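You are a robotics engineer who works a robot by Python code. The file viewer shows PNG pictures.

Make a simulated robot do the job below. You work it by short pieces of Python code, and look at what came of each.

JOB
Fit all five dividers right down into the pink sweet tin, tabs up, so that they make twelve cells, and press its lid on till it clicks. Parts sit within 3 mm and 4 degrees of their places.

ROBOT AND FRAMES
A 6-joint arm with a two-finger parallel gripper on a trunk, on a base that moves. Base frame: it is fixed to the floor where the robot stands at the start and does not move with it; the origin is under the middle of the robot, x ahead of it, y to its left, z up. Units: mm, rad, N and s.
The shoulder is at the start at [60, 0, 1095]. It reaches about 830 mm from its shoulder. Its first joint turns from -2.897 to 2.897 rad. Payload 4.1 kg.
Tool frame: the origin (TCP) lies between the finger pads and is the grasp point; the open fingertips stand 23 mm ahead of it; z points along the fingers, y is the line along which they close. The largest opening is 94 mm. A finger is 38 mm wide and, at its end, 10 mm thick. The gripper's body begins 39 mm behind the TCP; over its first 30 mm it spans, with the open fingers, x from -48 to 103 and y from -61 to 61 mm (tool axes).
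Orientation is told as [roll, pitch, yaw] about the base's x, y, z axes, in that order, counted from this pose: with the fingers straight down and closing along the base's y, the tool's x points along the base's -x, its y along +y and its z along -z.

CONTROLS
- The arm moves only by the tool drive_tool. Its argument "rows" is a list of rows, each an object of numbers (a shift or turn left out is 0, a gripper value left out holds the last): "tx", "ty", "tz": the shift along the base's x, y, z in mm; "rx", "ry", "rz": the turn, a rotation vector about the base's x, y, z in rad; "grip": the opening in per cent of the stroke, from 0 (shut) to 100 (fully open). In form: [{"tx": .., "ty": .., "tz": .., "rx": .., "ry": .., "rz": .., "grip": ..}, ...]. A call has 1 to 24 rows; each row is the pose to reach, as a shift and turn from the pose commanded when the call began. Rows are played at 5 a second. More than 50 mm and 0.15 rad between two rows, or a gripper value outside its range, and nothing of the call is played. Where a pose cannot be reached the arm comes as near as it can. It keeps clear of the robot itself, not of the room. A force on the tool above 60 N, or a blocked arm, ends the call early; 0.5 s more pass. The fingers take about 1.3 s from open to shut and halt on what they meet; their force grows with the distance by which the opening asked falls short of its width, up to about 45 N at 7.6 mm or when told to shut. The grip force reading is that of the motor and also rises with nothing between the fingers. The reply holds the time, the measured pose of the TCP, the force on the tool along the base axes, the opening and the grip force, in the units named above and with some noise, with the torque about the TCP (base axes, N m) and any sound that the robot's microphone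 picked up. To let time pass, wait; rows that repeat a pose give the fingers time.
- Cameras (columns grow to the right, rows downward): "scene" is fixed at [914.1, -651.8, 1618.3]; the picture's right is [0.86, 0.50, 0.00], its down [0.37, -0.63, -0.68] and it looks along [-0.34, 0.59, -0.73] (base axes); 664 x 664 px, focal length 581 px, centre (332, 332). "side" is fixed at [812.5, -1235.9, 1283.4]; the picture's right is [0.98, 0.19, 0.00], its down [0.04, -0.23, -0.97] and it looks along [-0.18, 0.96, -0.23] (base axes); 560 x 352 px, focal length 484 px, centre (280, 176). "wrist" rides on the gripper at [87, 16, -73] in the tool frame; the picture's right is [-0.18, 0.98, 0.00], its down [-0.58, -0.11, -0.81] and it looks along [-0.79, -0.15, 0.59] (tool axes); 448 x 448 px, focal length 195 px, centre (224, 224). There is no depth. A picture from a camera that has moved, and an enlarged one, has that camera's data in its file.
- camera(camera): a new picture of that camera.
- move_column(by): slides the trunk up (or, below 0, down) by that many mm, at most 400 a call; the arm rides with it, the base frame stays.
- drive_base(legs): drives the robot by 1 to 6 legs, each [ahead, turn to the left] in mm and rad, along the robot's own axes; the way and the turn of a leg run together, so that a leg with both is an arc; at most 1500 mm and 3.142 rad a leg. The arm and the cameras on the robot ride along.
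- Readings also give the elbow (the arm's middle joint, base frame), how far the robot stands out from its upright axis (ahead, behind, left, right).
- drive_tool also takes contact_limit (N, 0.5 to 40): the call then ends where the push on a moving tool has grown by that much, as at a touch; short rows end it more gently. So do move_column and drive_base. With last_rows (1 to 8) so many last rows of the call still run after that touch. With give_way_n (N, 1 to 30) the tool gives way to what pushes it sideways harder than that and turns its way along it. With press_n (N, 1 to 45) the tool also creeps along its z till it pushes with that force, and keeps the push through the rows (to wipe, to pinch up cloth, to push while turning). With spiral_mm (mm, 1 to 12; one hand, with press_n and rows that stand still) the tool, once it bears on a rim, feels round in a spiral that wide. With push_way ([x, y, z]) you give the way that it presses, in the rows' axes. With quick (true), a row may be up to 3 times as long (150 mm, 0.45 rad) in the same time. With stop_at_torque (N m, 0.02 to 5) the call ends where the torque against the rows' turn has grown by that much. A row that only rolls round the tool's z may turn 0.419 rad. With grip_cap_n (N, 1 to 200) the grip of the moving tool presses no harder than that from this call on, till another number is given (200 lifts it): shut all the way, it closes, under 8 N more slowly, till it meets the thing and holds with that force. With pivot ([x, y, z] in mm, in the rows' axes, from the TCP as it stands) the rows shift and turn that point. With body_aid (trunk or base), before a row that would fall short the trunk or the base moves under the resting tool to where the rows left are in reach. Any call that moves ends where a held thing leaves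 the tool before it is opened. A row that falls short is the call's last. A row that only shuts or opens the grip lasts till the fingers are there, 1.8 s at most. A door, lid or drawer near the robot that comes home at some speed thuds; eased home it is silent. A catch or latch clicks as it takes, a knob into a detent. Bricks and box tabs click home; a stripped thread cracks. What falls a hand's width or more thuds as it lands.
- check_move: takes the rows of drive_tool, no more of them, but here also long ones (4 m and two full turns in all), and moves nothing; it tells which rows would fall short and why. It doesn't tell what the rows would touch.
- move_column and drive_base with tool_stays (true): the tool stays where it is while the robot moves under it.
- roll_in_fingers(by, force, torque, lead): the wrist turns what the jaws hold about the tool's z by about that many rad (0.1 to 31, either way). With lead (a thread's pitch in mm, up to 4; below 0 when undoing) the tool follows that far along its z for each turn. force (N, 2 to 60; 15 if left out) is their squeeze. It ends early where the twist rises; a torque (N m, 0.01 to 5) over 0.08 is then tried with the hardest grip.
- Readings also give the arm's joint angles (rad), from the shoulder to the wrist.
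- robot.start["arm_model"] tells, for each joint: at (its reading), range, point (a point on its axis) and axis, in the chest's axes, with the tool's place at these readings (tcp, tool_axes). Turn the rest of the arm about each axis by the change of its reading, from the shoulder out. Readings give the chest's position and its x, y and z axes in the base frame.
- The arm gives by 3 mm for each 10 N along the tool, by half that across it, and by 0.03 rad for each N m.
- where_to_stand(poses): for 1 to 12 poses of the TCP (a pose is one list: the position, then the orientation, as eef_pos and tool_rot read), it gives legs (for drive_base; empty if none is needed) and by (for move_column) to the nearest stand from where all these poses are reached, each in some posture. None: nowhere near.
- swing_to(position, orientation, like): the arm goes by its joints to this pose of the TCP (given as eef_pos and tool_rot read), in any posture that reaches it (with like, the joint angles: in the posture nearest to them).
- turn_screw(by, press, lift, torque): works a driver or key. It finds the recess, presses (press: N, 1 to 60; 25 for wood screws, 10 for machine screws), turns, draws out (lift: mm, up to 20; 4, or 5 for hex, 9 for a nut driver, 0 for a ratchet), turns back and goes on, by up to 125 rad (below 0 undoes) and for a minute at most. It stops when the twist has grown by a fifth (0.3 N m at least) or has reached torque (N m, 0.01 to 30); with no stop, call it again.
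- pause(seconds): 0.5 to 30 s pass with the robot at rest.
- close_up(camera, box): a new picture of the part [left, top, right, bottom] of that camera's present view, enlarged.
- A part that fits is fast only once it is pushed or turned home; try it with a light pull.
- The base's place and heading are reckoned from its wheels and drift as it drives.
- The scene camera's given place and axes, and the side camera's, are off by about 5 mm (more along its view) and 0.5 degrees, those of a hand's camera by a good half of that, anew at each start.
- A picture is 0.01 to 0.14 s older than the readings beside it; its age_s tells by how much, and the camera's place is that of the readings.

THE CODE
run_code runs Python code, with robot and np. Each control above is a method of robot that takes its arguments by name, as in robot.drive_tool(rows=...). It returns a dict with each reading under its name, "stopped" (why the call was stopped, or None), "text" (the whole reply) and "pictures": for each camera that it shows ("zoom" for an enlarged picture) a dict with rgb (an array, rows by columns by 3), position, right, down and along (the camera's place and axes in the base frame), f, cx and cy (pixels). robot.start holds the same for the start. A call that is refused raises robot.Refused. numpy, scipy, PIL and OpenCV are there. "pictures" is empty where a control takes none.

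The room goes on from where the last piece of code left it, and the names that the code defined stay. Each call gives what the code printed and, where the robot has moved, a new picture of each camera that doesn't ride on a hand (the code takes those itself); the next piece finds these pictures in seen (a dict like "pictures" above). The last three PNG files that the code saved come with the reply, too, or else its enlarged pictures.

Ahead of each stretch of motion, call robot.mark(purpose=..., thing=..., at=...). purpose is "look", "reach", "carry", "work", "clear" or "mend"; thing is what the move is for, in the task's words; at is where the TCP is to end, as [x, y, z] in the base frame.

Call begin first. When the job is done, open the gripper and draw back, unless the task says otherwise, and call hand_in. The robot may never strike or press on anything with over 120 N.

Request:
begin()

```text
The code runs in /workdir/runs/start0.
t: 0.0
eef_pos: [316.4, -290.2, 1183.0]
tool_rot: [0.0, 0.0, 0.0]
force: [0.5, -0.7, 0.5]
ft_torque: [0.0, -0.03, -0.04]
gripper_width: 94.0
gripper_force: 0.0
joint angles: [0.846, 0.051, 0.0, 1.759, 0.0, 1.332, -0.846]
elbow: [94.1, -40.9, 1405.5]
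trunk travel left (down, up): [-525.0, 65.0]
robot x, y, heading: [-0.2, 0.1, 0.005]
stands out: [369.0, 255.0, 273.0, 352.0]
chest position: [0.7, 0.9, 1094.3]
chest axes: [[1.0, 0.0, 0.0], [0.0, 1.0, 0.0], [0.0, 0.0, 1.0]]
at 0 s; pictures: scene, side
```

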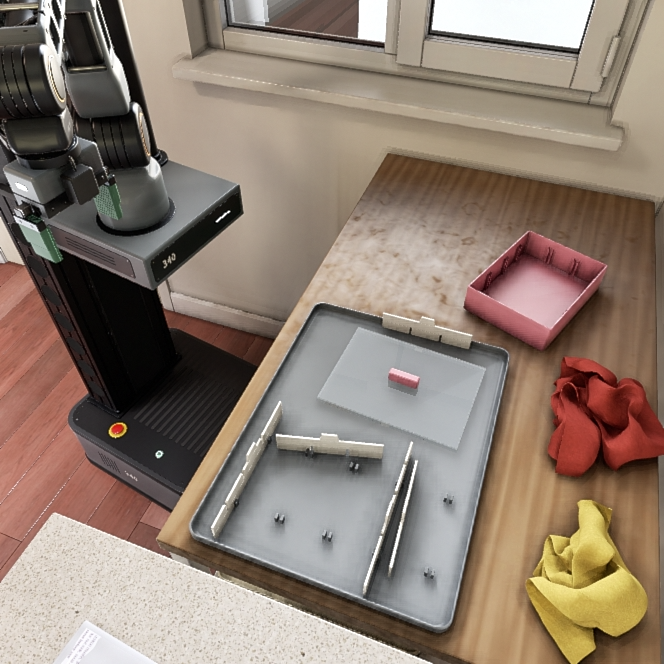

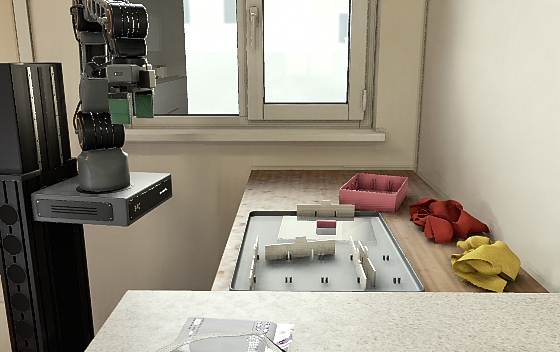

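```python
from PIL import Image
print(robot.start.keys())
print(robot.start['arm_model'])
for k,v in robot.start['pictures'].items():
    print(k,{a:b for a,b in v.items() if a!='rgb'})
Z={}
def cu(name,cam,box):
    r=robot.close_up(camera=cam,box=box)
    p=r['pictures']['zoom']
    Z[name]=p
    Image.fromarray(p['rgb']).save(name+'.png')
    print(name,p['rgb'].shape,{a:b for a,b in p.items() if a!='rgb'})
    return p
cu('tin','scene',[455,215,615,375])
cu('tray1','scene',[190,385,420,615])
cu('tray2','scene',[305,290,505,490])
```

```text
dict_keys(['stopped', 'text', 't', 'eef_pos', 'tool_rot', 'force', 'ft_torque', 'gripper_width', 'gripper_force', 'joint angles', 'elbow', 'trunk travel left (down, up)', 'robot x, y, heading', 'stands out', 'chest position', 'chest axes', 'pictures', 'arm_model'])
{'at': [0.84736, 0.05061, 0.0, 1.75929, 0.0, 1.33169, -0.84718], 'range': [[-2.86234, 2.86234], [-1.46608, 2.05949], [0.0, 0.0], [0.03491, 2.56563], [-2.86234, 2.86234], [-2.00713, 2.00713], [-3.00197, 3.00197]], 'point': [[60.0, 0.0, -160.8], [60.0, 0.0, 0.1], [63.2, -3.5, 93.6], [94.4, -38.9, 310.0], [169.4, -123.9, 319.7], [316.8, -290.7, 265.4], [316.8, -290.7, 195.4]], 'axis': [[0.0, 0.0, -1.0], [0.7495, 0.662, 0.0], [0.0, 0.0, 0.0], [0.7495, 0.662, 0.0], [0.6432, -0.7282, -0.2368], [0.7495, 0.662, -0.0001], [-0.0001, 0.0, -1.0]], 'slides': [False, False, False, False, False, False, False], 'tcp': [316.7, -290.7, 88.4], 'tool_axes': [[-1.0, 0.0, 0.0001], [0.0, 1.0, 0.0], [-0.0001, 0.0, -1.0]]}
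scene {'position': array([ 914.1, -651.8, 1618.3]), 'right': array([0.8646, 0.5025, 0.    ]), 'down': array([ 0.3687, -0.6344, -0.6794]), 'along': array([-0.3414,  0.5874, -0.7338]), 'f': 580.9, 'cx': 332.0, 'cy': 332.0, 'age_s': 0.086}
wrist {'position': array([ 230.3, -274.5, 1256.5]), 'right': array([ 1.851e-01,  9.827e-01, -6.000e-04]), 'down': array([ 0.5811, -0.109 ,  0.8065]), 'along': array([ 0.7925, -0.1497, -0.5913]), 'f': 194.9, 'cx': 224.0, 'cy': 224.0, 'age_s': 0.027}
side {'position': array([  812.5, -1235.9,  1283.4]), 'right': array([0.9819, 0.1892, 0.    ]), 'down': array([ 0.0439, -0.2279, -0.9727]), 'along': array([-0.184 ,  0.9551, -0.2321]), 'f': 483.6, 'cx': 280.0, 'cy': 176.0, 'age_s': 0.123}
tin (664, 664, 3) {'position': array([ 914.1, -651.8, 1618.3]), 'right': array([0.8646, 0.5025, 0.    ]), 'down': array([ 0.3687, -0.6344, -0.6794]), 'along': array([-0.3414,  0.5874, -0.7338]), 'f': 2410.8, 'cx': -510.5, 'cy': 485.6, 'age_s': 0.086}
tray1 (664, 664, 3) {'position': array([ 914.1, -651.8, 1618.3]), 'right': array([0.8646, 0.5025, 0.    ]), 'down': array([ 0.3687, -0.6344, -0.6794]), 'along': array([-0.3414,  0.5874, -0.7338]), 'f': 1677.1, 'cx': 409.9, 'cy': -153.0, 'age_s': 0.086}
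tray2 (664, 664, 3) {'position': array([ 914.1, -651.8, 1618.3]), 'right': array([0.8646, 0.5025, 0.    ]), 'down': array([ 0.3687, -0.6344, -0.6794]), 'along': array([-0.3414,  0.5874, -0.7338]), 'f': 1928.6, 'cx': 89.6, 'cy': 139.4, 'age_s': 0.086}
at 0 s; pictures: tin.png, tray1.png, tray2.png
```

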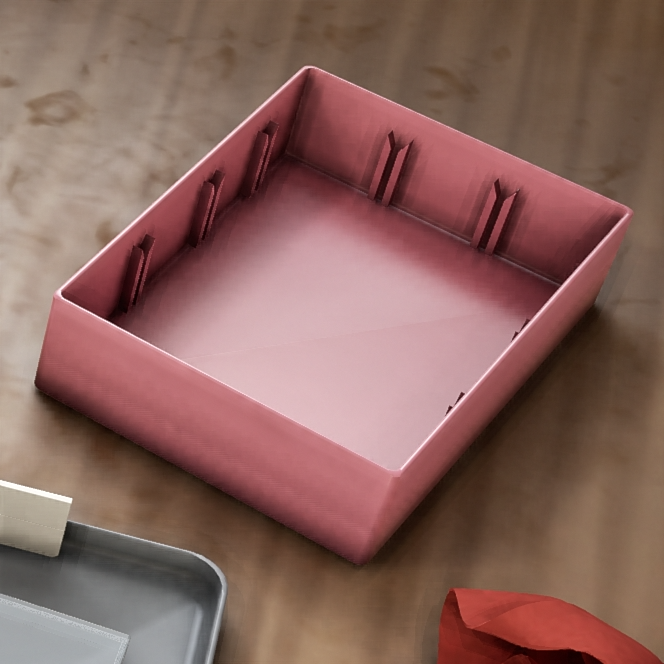

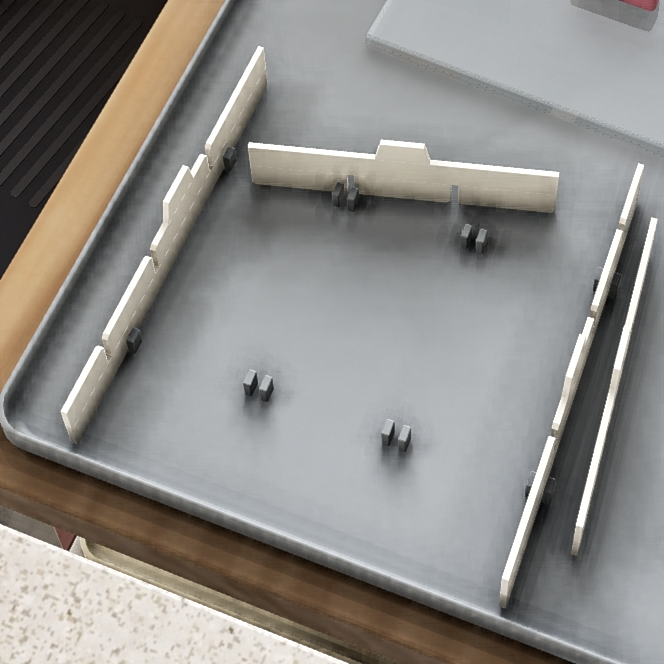

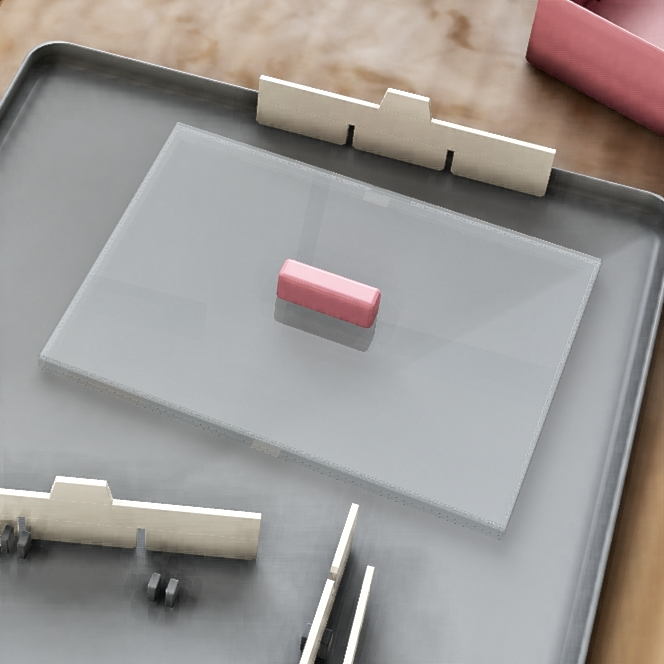

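```python
cu('s1','side',[225,185,345,305])
cu('s2','side',[315,165,435,295])
cu('c1','scene',[355,430,475,610])
```

```text
s1 (352, 560, 3) {'position': array([  812.5, -1235.9,  1283.4]), 'right': array([0.9819, 0.1892, 0.    ]), 'down': array([ 0.0439, -0.2279, -0.9727]), 'along': array([-0.184 ,  0.9551, -0.2321]), 'f': 1418.4, 'cx': 265.3, 'cy': -26.4, 'age_s': 0.123}
s2 (352, 560, 3) {'position': array([  812.5, -1235.9,  1283.4]), 'right': array([0.9819, 0.1892, 0.    ]), 'down': array([ 0.0439, -0.2279, -0.9727]), 'along': array([-0.184 ,  0.9551, -0.2321]), 'f': 1309.3, 'cx': 22.8, 'cy': 29.8, 'age_s': 0.123}
c1 (664, 664, 3) {'position': array([ 914.1, -651.8, 1618.3]), 'right': array([0.8646, 0.5025, 0.    ]), 'down': array([ 0.3687, -0.6344, -0.6794]), 'along': array([-0.3414,  0.5874, -0.7338]), 'f': 2142.9, 'cx': 25.8, 'cy': -361.5, 'age_s': 0.086}
at 0 s; pictures: s1.png, s2.png, c1.png
```

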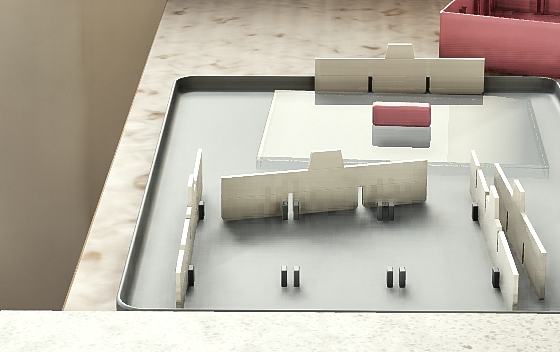

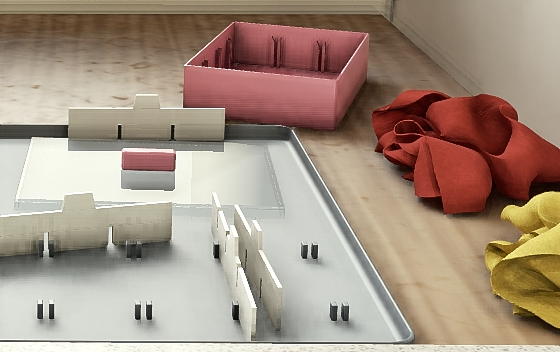

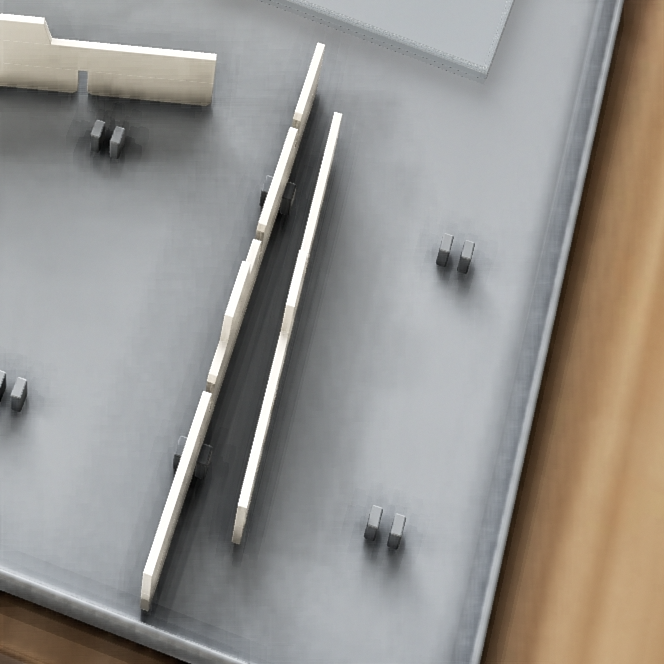

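```python
cu('d_far','scene',[372,280,482,390])
cu('d_mid','scene',[272,395,387,510])
cu('d_left','scene',[170,392,320,542])
```

```text
d_far (664, 664, 3) {'position': array([ 914.1, -651.8, 1618.3]), 'right': array([0.8646, 0.5025, 0.    ]), 'down': array([ 0.3687, -0.6344, -0.6794]), 'along': array([-0.3414,  0.5874, -0.7338]), 'f': 3506.6, 'cx': -241.5, 'cy': 313.9, 'age_s': 0.086}
d_mid (664, 664, 3) {'position': array([ 914.1, -651.8, 1618.3]), 'right': array([0.8646, 0.5025, 0.    ]), 'down': array([ 0.3687, -0.6344, -0.6794]), 'along': array([-0.3414,  0.5874, -0.7338]), 'f': 3354.1, 'cx': 346.4, 'cy': -363.8, 'age_s': 0.086}
d_left (664, 664, 3) {'position': array([ 914.1, -651.8, 1618.3]), 'right': array([0.8646, 0.5025, 0.    ]), 'down': array([ 0.3687, -0.6344, -0.6794]), 'along': array([-0.3414,  0.5874, -0.7338]), 'f': 2571.5, 'cx': 717.1, 'cy': -265.6, 'age_s': 0.086}
at 0 s; pictures: d_far.png, d_mid.png, d_left.png
```

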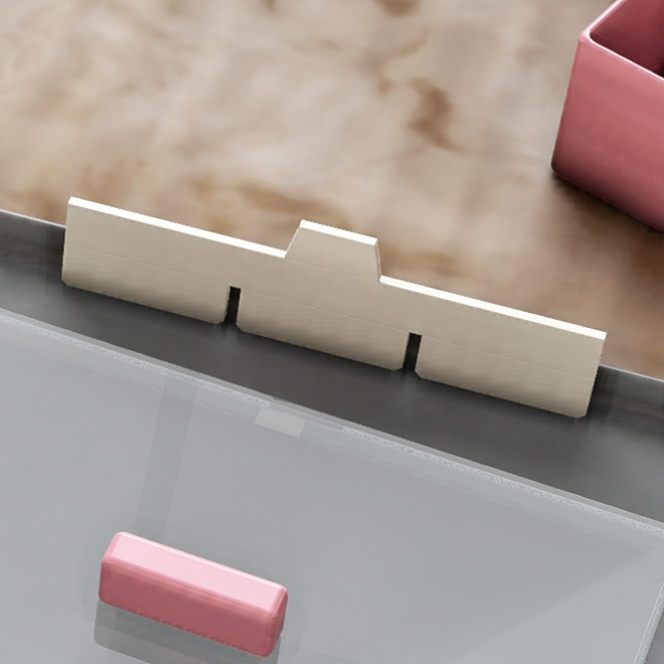

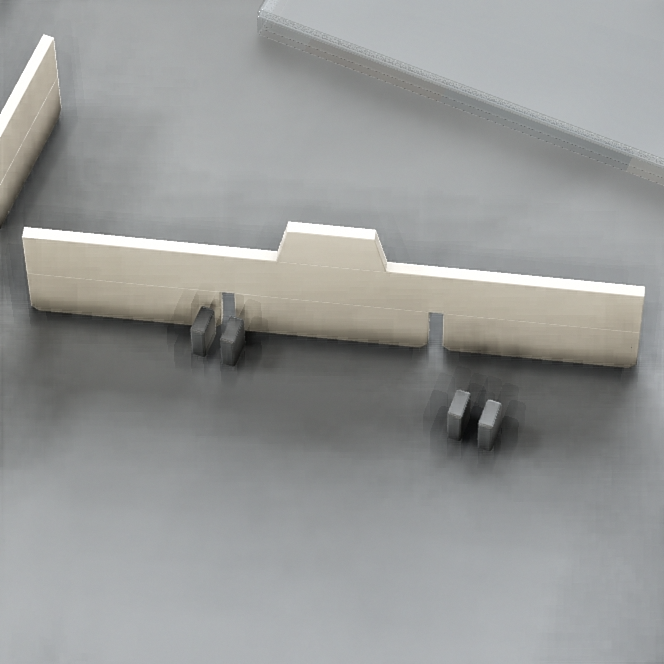

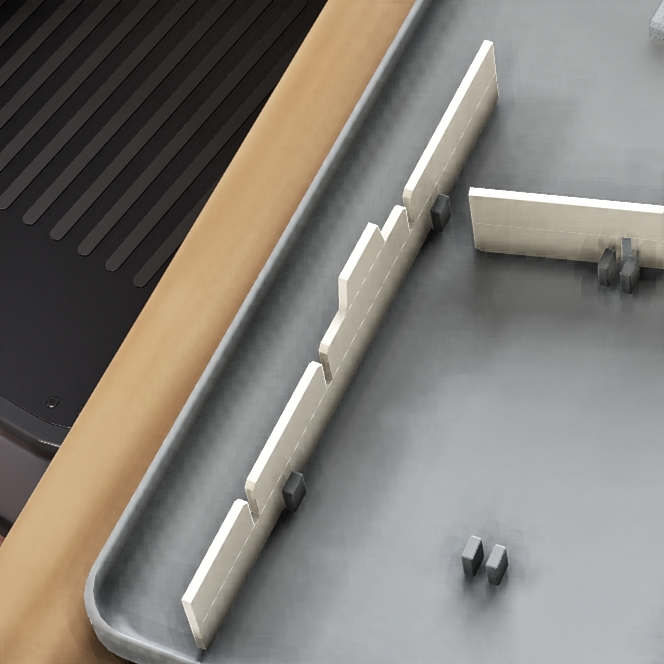

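```python
cu('s_tin','side',[328,160,422,219])
cu('s_far','side',[280,190,374,249])
cu('s_mid','side',[240,230,334,289])
cu('s_right','side',[320,232,414,291])
for n in ['s_tin','s_far','s_mid','s_right']:
    Image.fromarray(Z[n]['rgb']).resize((1120,704),Image.BICUBIC).save(n+'_2.png')
Image.fromarray(np.vstack([np.array(Image.open('s_mid_2.png')),np.array(Image.open('s_right_2.png'))])).save('a.png')
Image.fromarray(np.vstack([np.array(Image.open('s_tin_2.png')),np.array(Image.open('s_far_2.png'))])).save('b.png')
w=robot.camera(camera='wrist')['pictures']['wrist']; Z['w0']=w
Image.fromarray(w['rgb']).resize((896,896),Image.BICUBIC).save('w0.png')
```

```text
s_tin (352, 560, 3) {'position': array([  812.5, -1235.9,  1283.4]), 'right': array([0.9819, 0.1892, 0.    ]), 'down': array([ 0.0439, -0.2279, -0.9727]), 'along': array([-0.184 ,  0.9551, -0.2321]), 'f': 2880.8, 'cx': -286.0, 'cy': 95.6, 'age_s': 0.123}
s_far (352, 560, 3) {'position': array([  812.5, -1235.9,  1283.4]), 'right': array([0.9819, 0.1892, 0.    ]), 'down': array([ 0.0439, -0.2279, -0.9727]), 'along': array([-0.184 ,  0.9551, -0.2321]), 'f': 2880.8, 'cx': 0.0, 'cy': -83.1, 'age_s': 0.123}
s_mid (352, 560, 3) {'position': array([  812.5, -1235.9,  1283.4]), 'right': array([0.9819, 0.1892, 0.    ]), 'down': array([ 0.0439, -0.2279, -0.9727]), 'along': array([-0.184 ,  0.9551, -0.2321]), 'f': 2880.8, 'cx': 238.3, 'cy': -321.4, 'age_s': 0.123}
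s_right (352, 560, 3) {'position': array([  812.5, -1235.9,  1283.4]), 'right': array([0.9819, 0.1892, 0.    ]), 'down': array([ 0.0439, -0.2279, -0.9727]), 'along': array([-0.184 ,  0.9551, -0.2321]), 'f': 2880.8, 'cx': -238.3, 'cy': -333.4, 'age_s': 0.123}
at 0 s; pictures: a.png, b.png, w0.png
```

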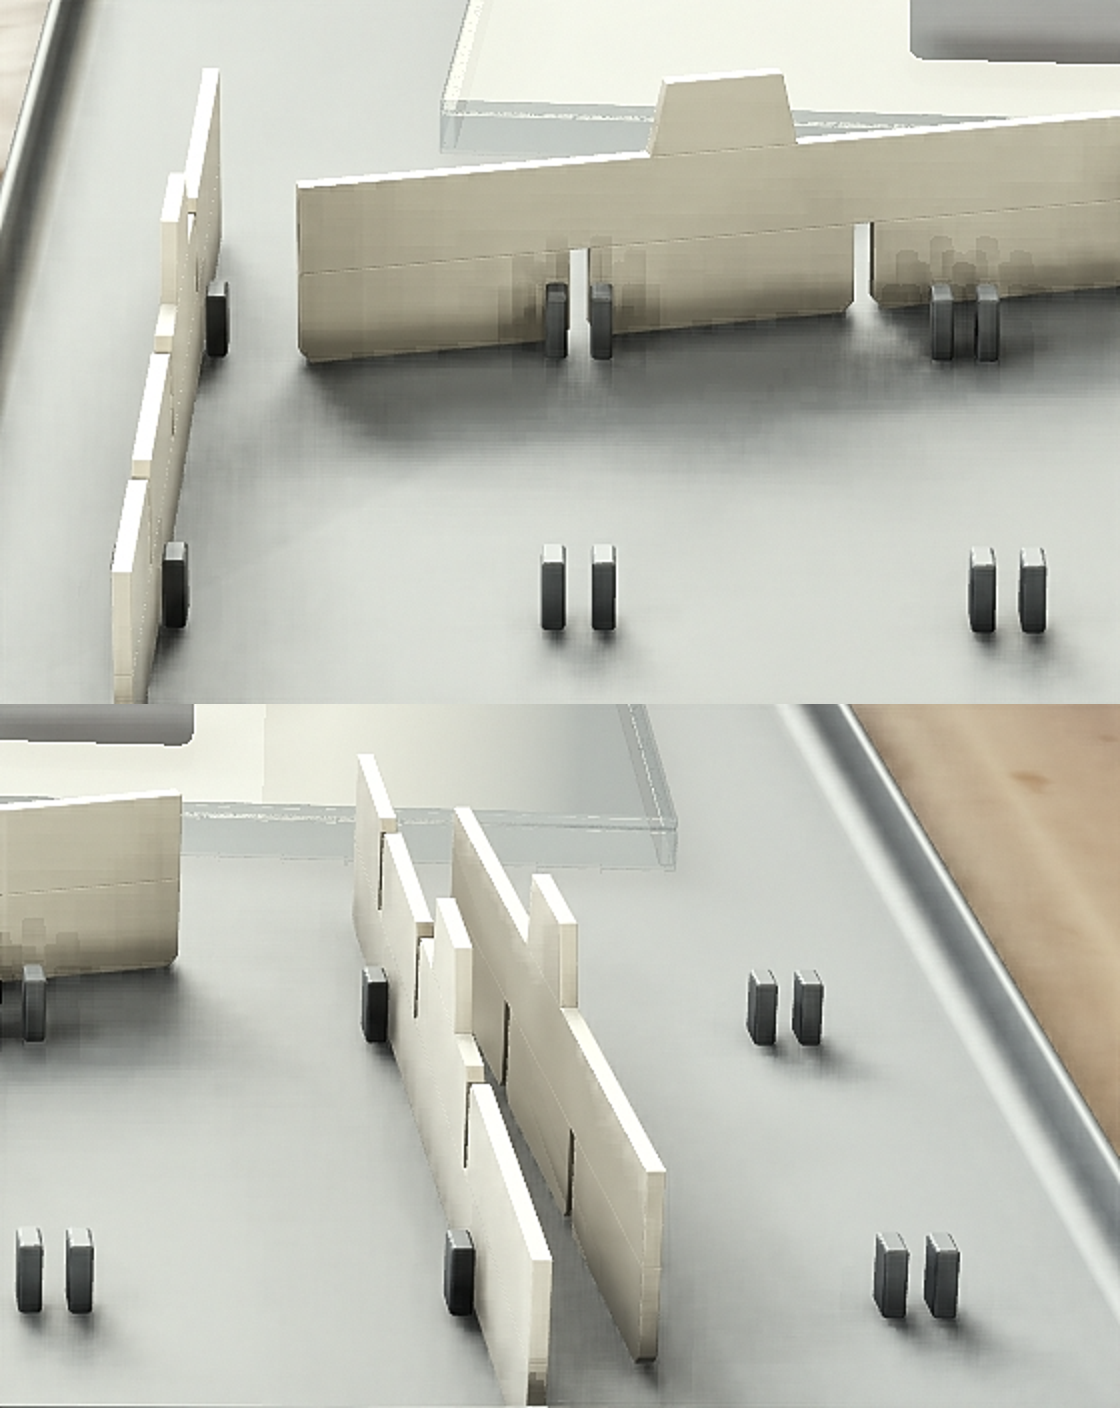

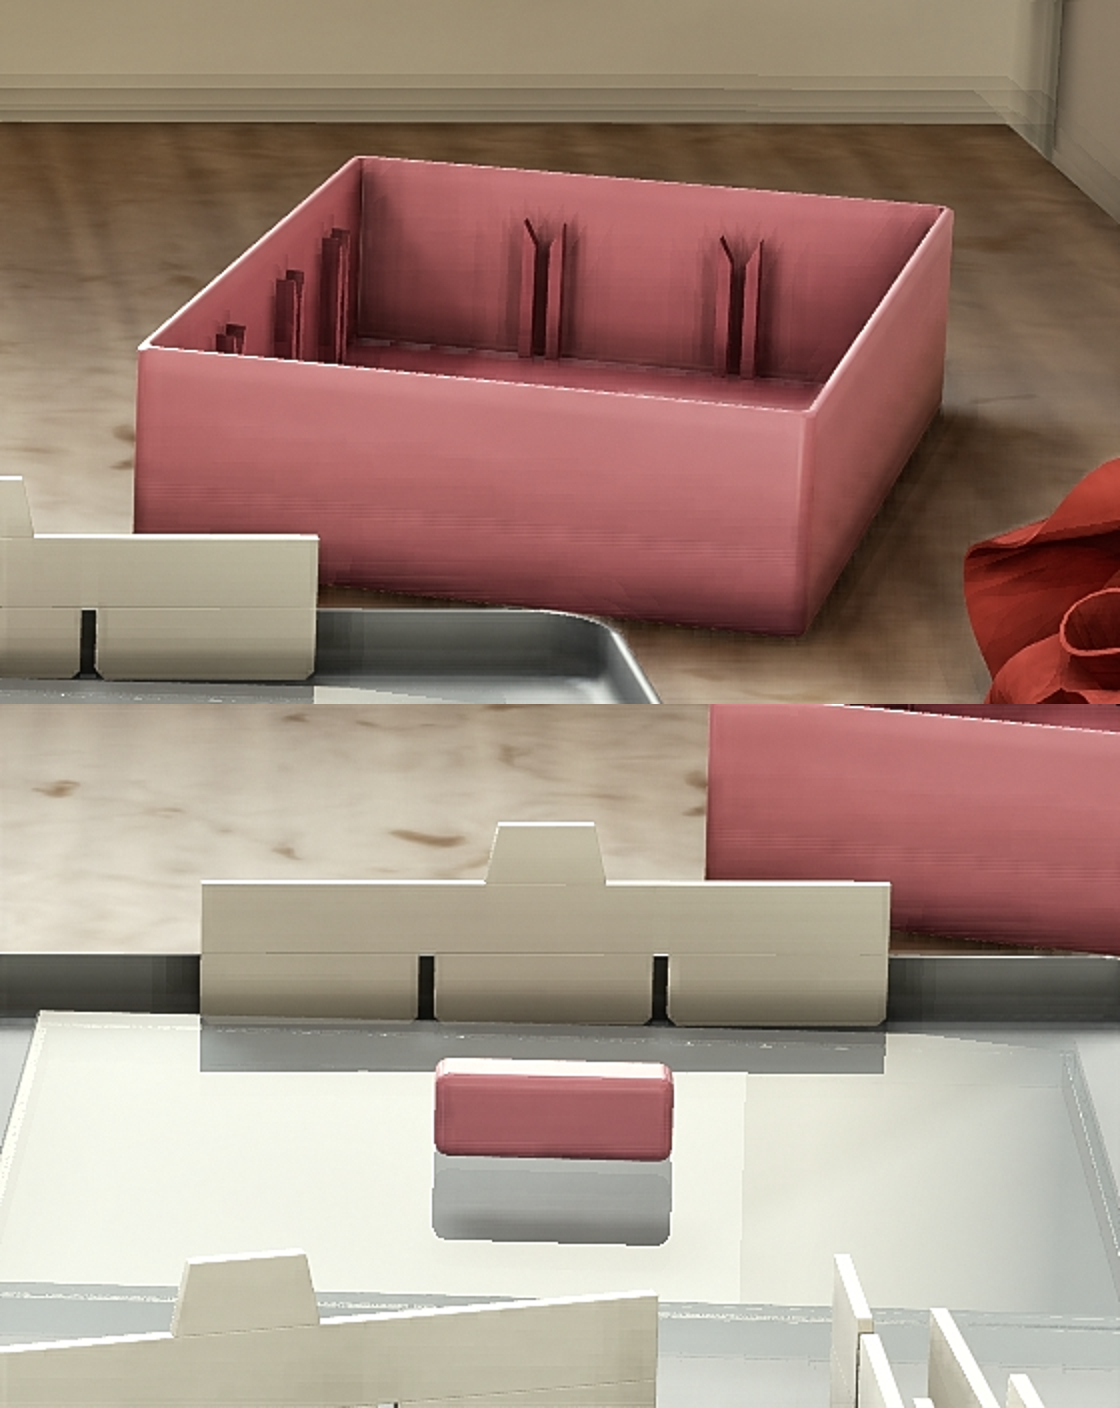

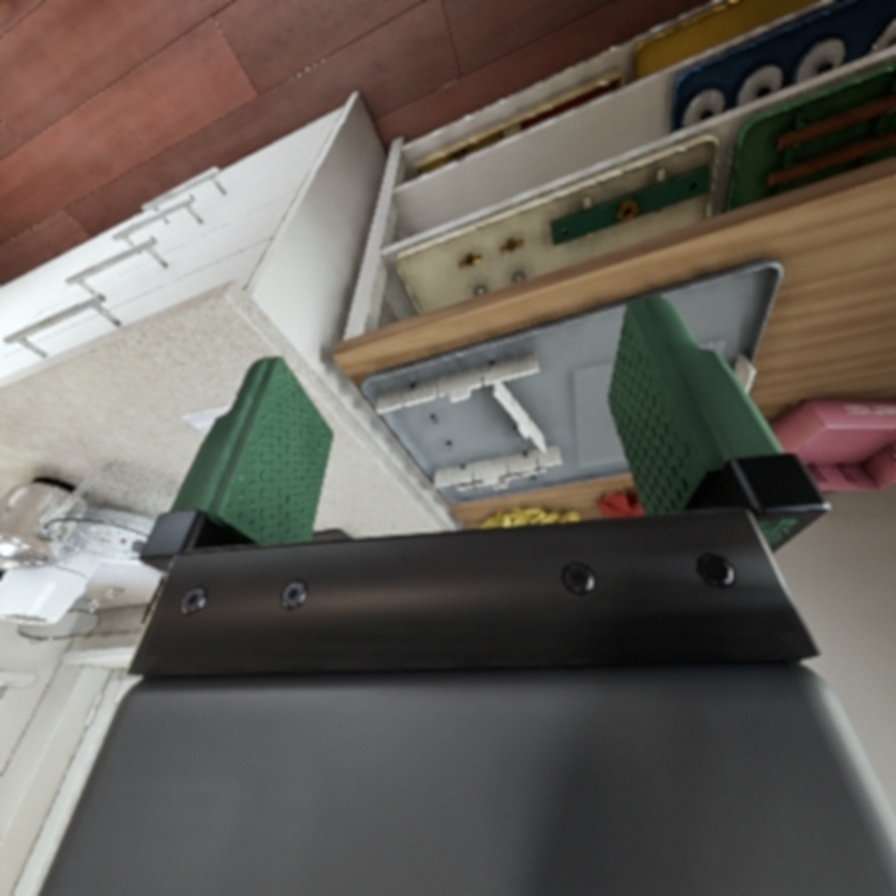

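```python
np.set_printoptions(precision=1,suppress=True,linewidth=150)
def ray(p,u,v):
    d=p['along']+p['right']*(u-p['cx'])/p['f']+p['down']*(v-p['cy'])/p['f']
    return np.array(p['position'],float),d/np.linalg.norm(d)
def proj(p,X):
    X=np.asarray(X,float)-p['position']
    z=X@p['along']
    return np.stack([p['cx']+p['f']*(X@p['right'])/z,p['cy']+p['f']*(X@p['down'])/z],-1)
def tri(*obs):
    A=np.zeros((3,3));b=np.zeros(3);rs=[]
    for p,u,v in obs:
        o,d=ray(p,u,v);M=np.eye(3)-np.outer(d,d);A+=M;b+=M@o;rs.append((o,M))
    X=np.linalg.solve(A,b)
    return X,[round(float(np.linalg.norm(M@(X-o))),1) for o,M in rs]
def onz(p,u,v,z):
    o,d=ray(p,u,v);return o+d*(z-o[2])/d[2]
def S(n,u,v): return (Z[n],u/2,v/2)
def C(n,u,v): return (Z[n],u,v)
pts={
'tinA':(C('tin',57,294),S('s_tin',141,347)),
'tinB':(C('tin',308,66),S('s_tin',358,156)),
'tinC':(C('tin',633,210),S('s_tin',952,208)),
'tinD':(C('tin',397,476),S('s_tin',808,416)),
'tinDb':(C('tin',362,565),S('s_tin',803,635)),
'far_tl':(C('d_far',70,201),S('s_far',202,178)),
'far_tr':(C('d_far',605,337),S('s_far',890,179)),
'far_tabl':(C('d_far',303,224),S('s_far',498,120)),
'far_tabr':(C('d_far',376,242),S('s_far',594,120)),
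'far_br':(C('d_far',583,417),S('s_far',882,321)),
'mid_tl':(C('d_mid',24,233),S('s_mid',298,184)),
'mid_tr':(C('d_mid',644,291),S('s_right',180,793-704)),
'mid_tabl':(C('d_mid',289,227),S('s_mid',664,78)),
'mid_tabr':(C('d_mid',375,235),S('s_mid',781,71)),
'mid_bl':(C('d_mid',37,310),S('s_mid',308,361)),
'L_far':(C('d_left',489,42),S('s_mid',211,69)),
'L_near':(C('d_left',187,601),S('s_mid',122,571)),
'L_tabfar':(C('d_left',374,225),S('s_mid',176,174)),
'L_tabnear':(C('d_left',344,279),S('s_mid',170,220)),
'R_far':(C('c1',321,44),S('s_right',365,755-704)),
'R_near':(C('c1',147,576),S('s_right',541,1259-704)),
'R_tabfar':(C('c1',245,263),S('s_right',445,899-704)),
'R_tabnear':(C('c1',229,316),S('s_right',463,948-704)),
'S_far':(C('c1',338,114),S('s_right',463,808-704)),
'S_near':(C('c1',242,509),S('s_right',656,1171-704)),
'S_tabfar':(C('c1',303,251),S('s_right',541,875-704)),
'S_tabnear':(C('c1',290,305),S('s_right',568,923-704)),
'lid_nl':(C('tray2',40,356),S('s_mid',441,101)),
'lid_nr':(C('tray2',504,527),S('s_right',677,827-704)),
'lid_fl':(C('tray2',178,123),S('s_far',40,1012-704)),
}
P={}
for k,v in pts.items():
    P[k],e=tri(*v);print(k,P[k],e)
for a,b in [('tinA','tinB'),('tinB','tinC'),('tinC','tinD'),('tinD','tinA'),('far_tl','far_tr'),('mid_tl','mid_tr'),('L_near','L_far'),('R_near','R_far'),('S_near','S_far'),('lid_nl','lid_nr'),('lid_nl','lid_fl')]:
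    d=P[b]-P[a];print(a,b,round(np.linalg.norm(d),1),round(np.degrees(np.arctan2(d[1],d[0])),1))
```

```text
tinA [734.1 128.1 919. ] [7.8, 7.8]
tinB [779.3 332.7 922.3] [8.0, 8.0]
tinC [935.5 301.6 923. ] [6.9, 6.9]
tinD [890.5  93.3 920.4] [7.1, 7.1]
tinDb [891.5  92.5 867.5] [6.4, 6.4]
far_tl [627.    8.2 900.2] [7.7, 7.7]
far_tr [780.6  33.  902.3] [7.1, 7.1]
far_tabl [693.2  19.7 914.6] [7.8, 7.8]
far_tabr [714.3  23.  915. ] [7.4, 7.4]
far_br [780.2  33.1 868.4] [7.2, 7.2]
mid_tl [ 604.5 -292.   898.4] [6.7, 6.7]
mid_tr [ 747.9 -229.3  899.5] [6.1, 6.1]
mid_tabl [ 666.4 -265.   913.2] [6.7, 6.7]
mid_tabr [ 686.2 -256.2  912.9] [6.4, 6.4]
mid_bl [ 606.4 -293.1  865.1] [6.8, 6.8]
L_far [ 576.  -238.3  898.2] [7.1, 7.1]
L_near [ 611.6 -449.5  897.6] [6.0, 6.0]
L_tabfar [ 590.3 -324.3  911.6] [6.9, 6.9]
L_tabnear [ 594.1 -345.2  911.8] [6.5, 6.5]
R_far [ 780.7 -203.9  900.1] [6.3, 6.3]
R_near [ 817.  -415.4  899.8] [5.7, 5.7]
R_tabfar [ 798.3 -307.9  913.9] [5.8, 5.8]
R_tabnear [ 802.1 -328.3  913.6] [5.9, 5.9]
S_far [ 799.5 -229.   900.5] [6.1, 6.1]
S_near [ 834.1 -380.5  900.1] [5.7, 5.7]
S_tabfar [ 814.  -293.4  913.8] [5.8, 5.8]
S_tabnear [ 818.8 -314.   913.7] [5.7, 5.7]
lid_nl [ 610.9 -189.7  876.3] [7.5, 7.5]
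lid_nr [ 838.9 -166.6  876.1] [5.7, 5.7]
lid_fl [595.3 -23.1 877.1] [7.7, 7.7]
tinA tinB 209.6 77.5
tinB tinC 159.2 -11.3
tinC tinD 213.1 -102.2
tinD tinA 160.2 167.5
far_tl far_tr 155.6 9.2
mid_tl mid_tr 156.5 23.6
L_near L_far 214.1 99.6
R_near R_far 214.6 99.7
S_near S_far 155.4 102.9
lid_nl lid_nr 229.1 5.8
lid_nl lid_fl 167.4 95.3
at 0 s; pictures: none, as the robot has not moved
```

```python
sc=robot.start['pictures']['scene'];sd=robot.start['pictures']['side']
print('table',onz(sc,158,541,862),onz(sc,388,153,862),onz(sc,657,200,862))
print('counter',tri((sc,52,513),(sd,128,291)))
print('chest front', tri((sc,241,186),(sd,171,175)),tri((sc,147,259),(sd,127,198)),tri((sc,153,289),(sd,129,226)))
cu('g_sc','scene',[0,160,130,290])
cu('g_sd','side',[84,70,178,129])
Image.fromarray(Z['g_sd']['rgb']).resize((1120,704),Image.BICUBIC).save('g_sd.png')
cu('g_w','wrist',[60,110,400,300])
```

```text
table [ 552.5 -490.5  862. ] [378.1 547.  862. ] [990.5 670.  862. ]
counter (array([ 418.2, -539.9,  897.9]), [4.9, 4.9])
chest front (array([193.4, 180.8, 920.8]), [11.1, 11.1]) (array([ 193.4, -108.5,  926.4]), [9.5, 9.5]) (array([ 193. , -112.8,  851.8]), [6.8, 6.8])
g_sc (664, 664, 3) {'position': array([ 914.1, -651.8, 1618.3]), 'right': array([0.9, 0.5, 0. ]), 'down': array([ 0.4, -0.6, -0.7]), 'along': array([-0.3,  0.6, -0.7]), 'f': 2967.1, 'cx': 1695.8, 'cy': 878.5, 'age_s': 0.086}
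g_sd (352, 560, 3) {'position': array([  812.5, -1235.9,  1283.4]), 'right': array([1. , 0.2, 0. ]), 'down': array([ 0. , -0.2, -1. ]), 'along': array([-0.2,  1. , -0.2]), 'f': 2880.8, 'cx': 1167.7, 'cy': 631.7, 'age_s': 0.123}
g_w (448, 448, 3) {'position': array([ 230.3, -274.5, 1256.5]), 'right': array([ 0.2,  1. , -0. ]), 'down': array([ 0.6, -0.1,  0.8]), 'along': array([ 0.8, -0.1, -0.6]), 'f': 256.9, 'cx': 216.1, 'cy': 249.0, 'age_s': 0.027}
at 0 s; pictures: g_sc.png, g_sd.png, g_w.png
```

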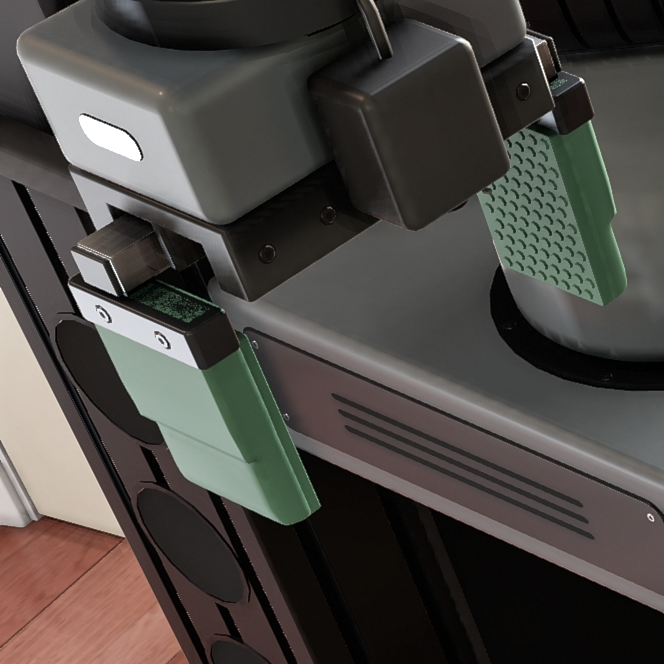

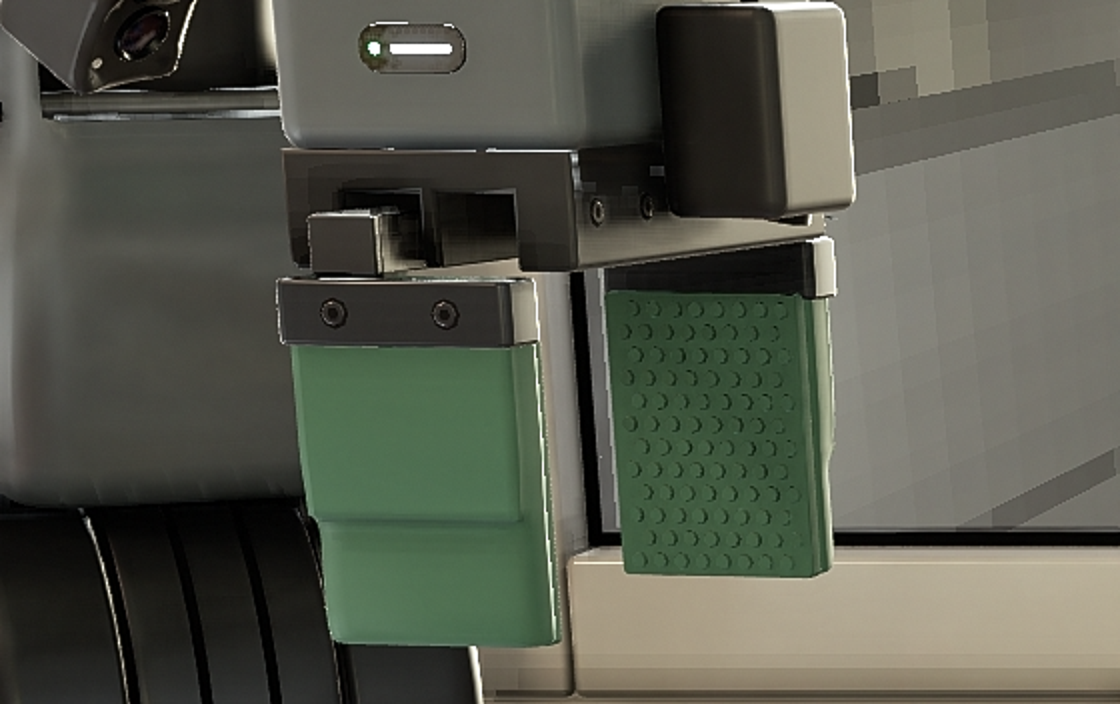

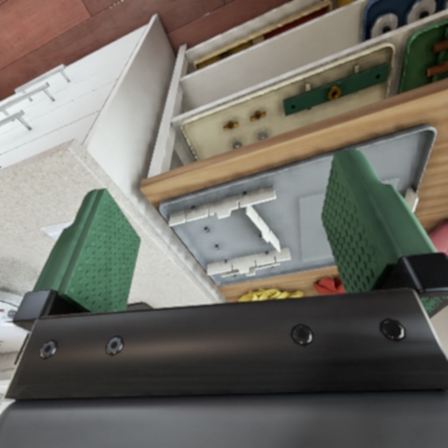

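```python
cu('base','scene',[50,300,300,550])
cu('w_fl','wrist',[60,165,180,285])
cu('w_fr','wrist',[290,135,420,265])
poses=[[592,-335,930,0,0,np.radians(99.6)-np.pi],[800,-318,930,0,0,np.radians(99.6)-np.pi],[816,-304,930,0,0,np.radians(103)-np.pi],[676,-260,930,0,0,np.radians(23.6)],[704,21,930,0,0,np.radians(9)],
[865,235,930,0,0,np.radians(78)-np.pi],[846,266,930,0,0,np.radians(-12)],[846,266,1000,0,0,np.radians(-12)]]
print(robot.where_to_stand(poses=poses)['text'])
```

```text
base (664, 664, 3) {'position': array([ 914.1, -651.8, 1618.3]), 'right': array([0.9, 0.5, 0. ]), 'down': array([ 0.4, -0.6, -0.7]), 'along': array([-0.3,  0.6, -0.7]), 'f': 1542.9, 'cx': 749.0, 'cy': 85.0, 'age_s': 0.086}
w_fl (448, 448, 3) {'position': array([ 230.3, -274.5, 1256.5]), 'right': array([ 0.2,  1. , -0. ]), 'down': array([ 0.6, -0.1,  0.8]), 'along': array([ 0.8, -0.1, -0.6]), 'f': 727.8, 'cx': 612.3, 'cy': 220.3, 'age_s': 0.027}
w_fr (448, 448, 3) {'position': array([ 230.3, -274.5, 1256.5]), 'right': array([ 0.2,  1. , -0. ]), 'down': array([ 0.6, -0.1,  0.8]), 'along': array([ 0.8, -0.1, -0.6]), 'f': 671.8, 'cx': -227.4, 'cy': 306.7, 'age_s': 0.027}
legs: None
by: None
at 0 s; pictures: scene, side, base.png, w_fl.png, w_fr.png
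```

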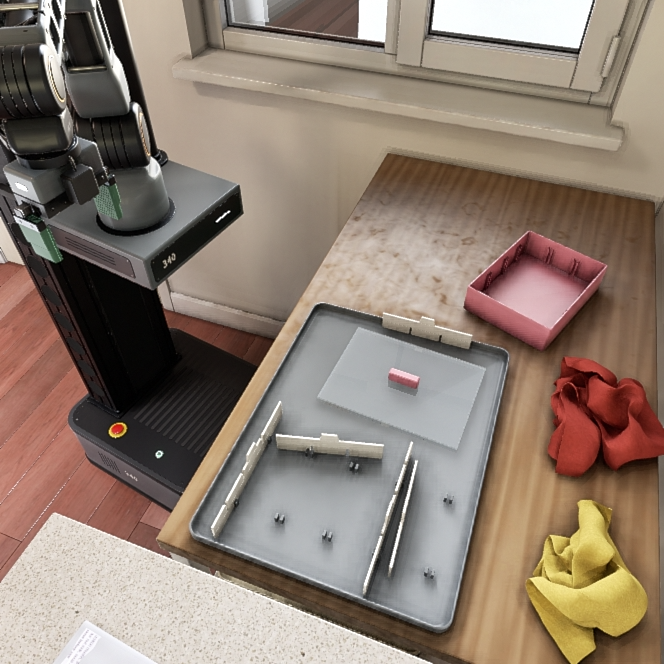

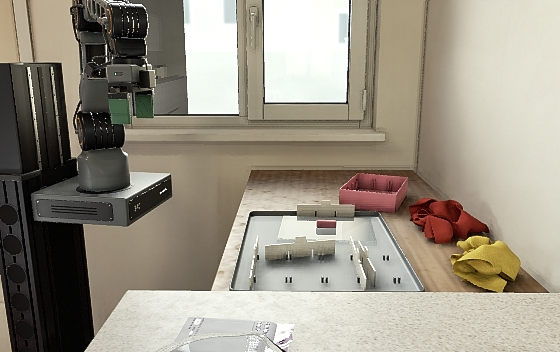

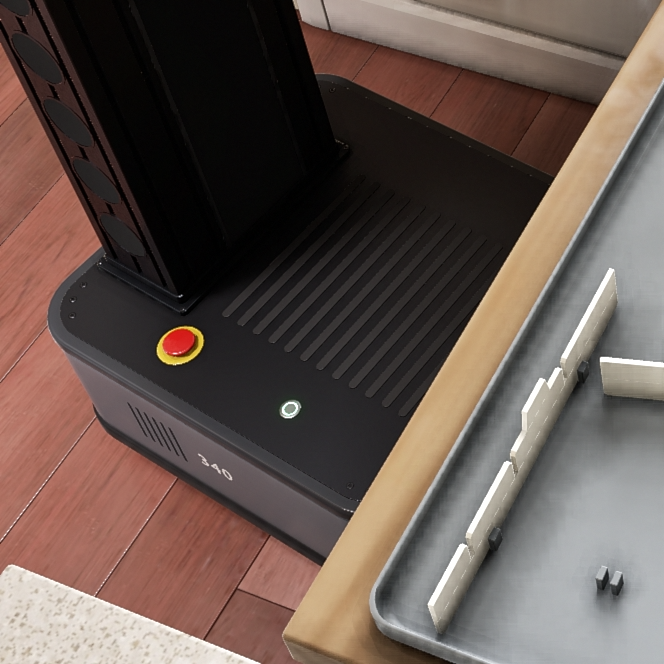

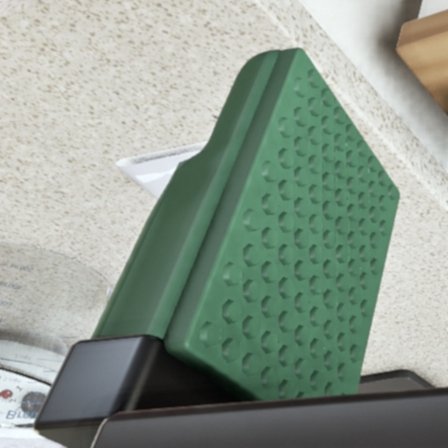

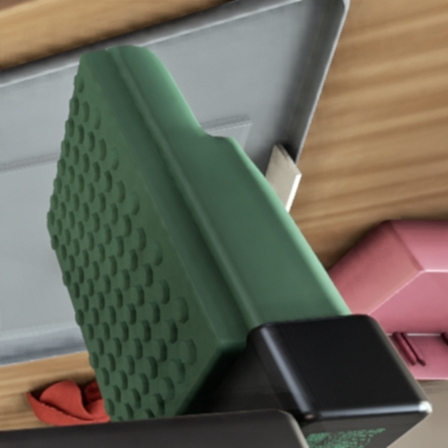

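```python
for z in [200,230,260,290]:
    print(z,[onz(Z['base'],u,v,z) for u,v in [(48,310),(70,358),(330,74),(350,513),(550,178),(352,487),(72,316)]])
print('bottom',[onz(Z['base'],u,v,20) for u,v in [(105,432),(322,563)]])
print('wall',onz(Z['base'],330,35,0),onz(Z['base'],595,105,0))
for i,p in enumerate(poses):
    print(i,robot.where_to_stand(poses=[p])['text'].replace('\n',' '))
for idx in [(0,1,2,3,4),(5,6,7),(1,5),(2,6),(3,4,6,7)]:
    print(idx,robot.where_to_stand(poses=[poses[i] for i in idx])['text'].replace('\n',' '))
```

```text
200 [array([-244.6, -197.8,  200. ]), array([-176.4, -230. ,  200. ]), array([-212.1,  234.4,  200. ]), array([ 202.5, -218.9,  200. ]), array([125.7, 234.9, 200. ]), array([ 185.6, -195.8,  200. ]), array([-215.7, -190.2,  200. ])]
230 [array([-220.1, -207.4,  230. ]), array([-153.4, -238.9,  230. ]), array([-188.3,  215.6,  230. ]), array([ 217.6, -228.1,  230. ]), array([142.3, 216.1, 230. ]), array([ 201.1, -205.5,  230. ]), array([-191.8, -200. ,  230. ])]
260 [array([-195.6, -217. ,  260. ]), array([-130.3, -247.8,  260. ]), array([-164.5,  196.9,  260. ]), array([ 232.6, -237.3,  260. ]), array([159. , 197.4, 260. ]), array([ 216.5, -215.1,  260. ]), array([-167.9, -209.7,  260. ])]
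290 [array([-171.1, -226.6,  290. ]), array([-107.2, -256.7,  290. ]), array([-140.6,  178.1,  290. ]), array([ 247.7, -246.4,  290. ]), array([175.7, 178.6, 290. ]), array([ 231.9, -224.8,  290. ]), array([-144. , -219.5,  290. ])]
bottom [array([-202.4, -228.2,   20. ]), array([ 124.6, -225.6,   20. ])]
wall [-423.1  420.2    0. ] [ -7.5 501.1   0. ]
0 legs: [[0.0, -0.785], [106.1, 0.0], [0.0, 0.785]] by: 0.0
1 legs: [[0.0, -0.983], [270.4, 0.0], [0.0, 0.983]] by: 0.0
2 legs: [[0.0, -0.983], [270.4, 0.0], [0.0, 0.983]] by: 0.0
3 legs: [[0.0, -0.464], [167.7, 0.0], [0.0, 0.464]] by: 0.0
4 legs: [[0.0, -0.464], [167.7, 0.0], [0.0, 0.464]] by: 0.0
5 legs: None by: None
6 legs: None by: None
7 legs: None by: None
(0, 1, 2, 3, 4) legs: [[0.0, -0.983], [270.4, 0.0], [0.0, 0.983]] by: 0.0
(5, 6, 7) legs: None by: None
(1, 5) legs: None by: None
(2, 6) legs: None by: None
(3, 4, 6, 7) legs: None by: None
at 0 s; pictures: scene, side
```

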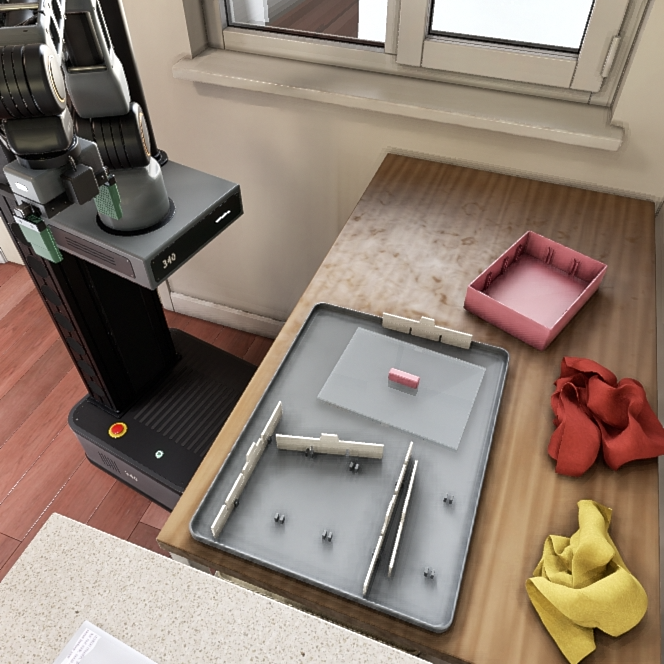

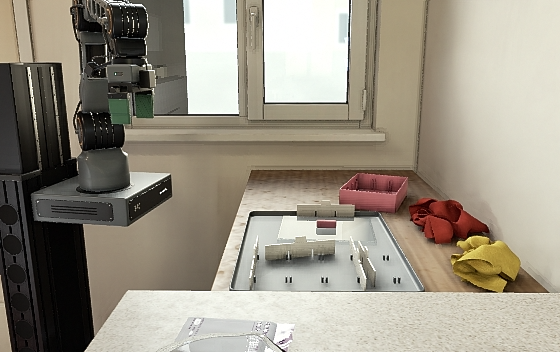

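```python
cu('w_cab','wrist',[140,20,320,200])
cu('w_cab2','wrist',[268,0,448,180])
cu('s_base','side',[0,150,300,352])
for n in ['w_cab','w_cab2']:
    Image.fromarray(Z[n]['rgb']).resize((896,896),Image.BICUBIC).save(n+'.png')
Image.fromarray(Z['s_base']['rgb']).resize((1120,704),Image.BICUBIC).save('s_base.png')
```

```text
w_cab (448, 448, 3) {'position': array([ 230.3, -274.5, 1256.5]), 'right': array([ 0.2,  1. , -0. ]), 'down': array([ 0.6, -0.1,  0.8]), 'along': array([ 0.8, -0.1, -0.6]), 'f': 485.2, 'cx': 209.1, 'cy': 507.7, 'age_s': 0.027}
w_cab2 (448, 448, 3) {'position': array([ 230.3, -274.5, 1256.5]), 'right': array([ 0.2,  1. , -0. ]), 'down': array([ 0.6, -0.1,  0.8]), 'along': array([ 0.8, -0.1, -0.6]), 'f': 485.2, 'cx': -109.5, 'cy': 557.5, 'age_s': 0.027}
s_base (352, 560, 3) {'position': array([  812.5, -1235.9,  1283.4]), 'right': array([1. , 0.2, 0. ]), 'down': array([ 0. , -0.2, -1. ]), 'along': array([-0.2,  1. , -0.2]), 'f': 842.6, 'cx': 487.9, 'cy': 45.3, 'age_s': 0.123}
at 0 s; pictures: w_cab.png, w_cab2.png, s_base.png
```

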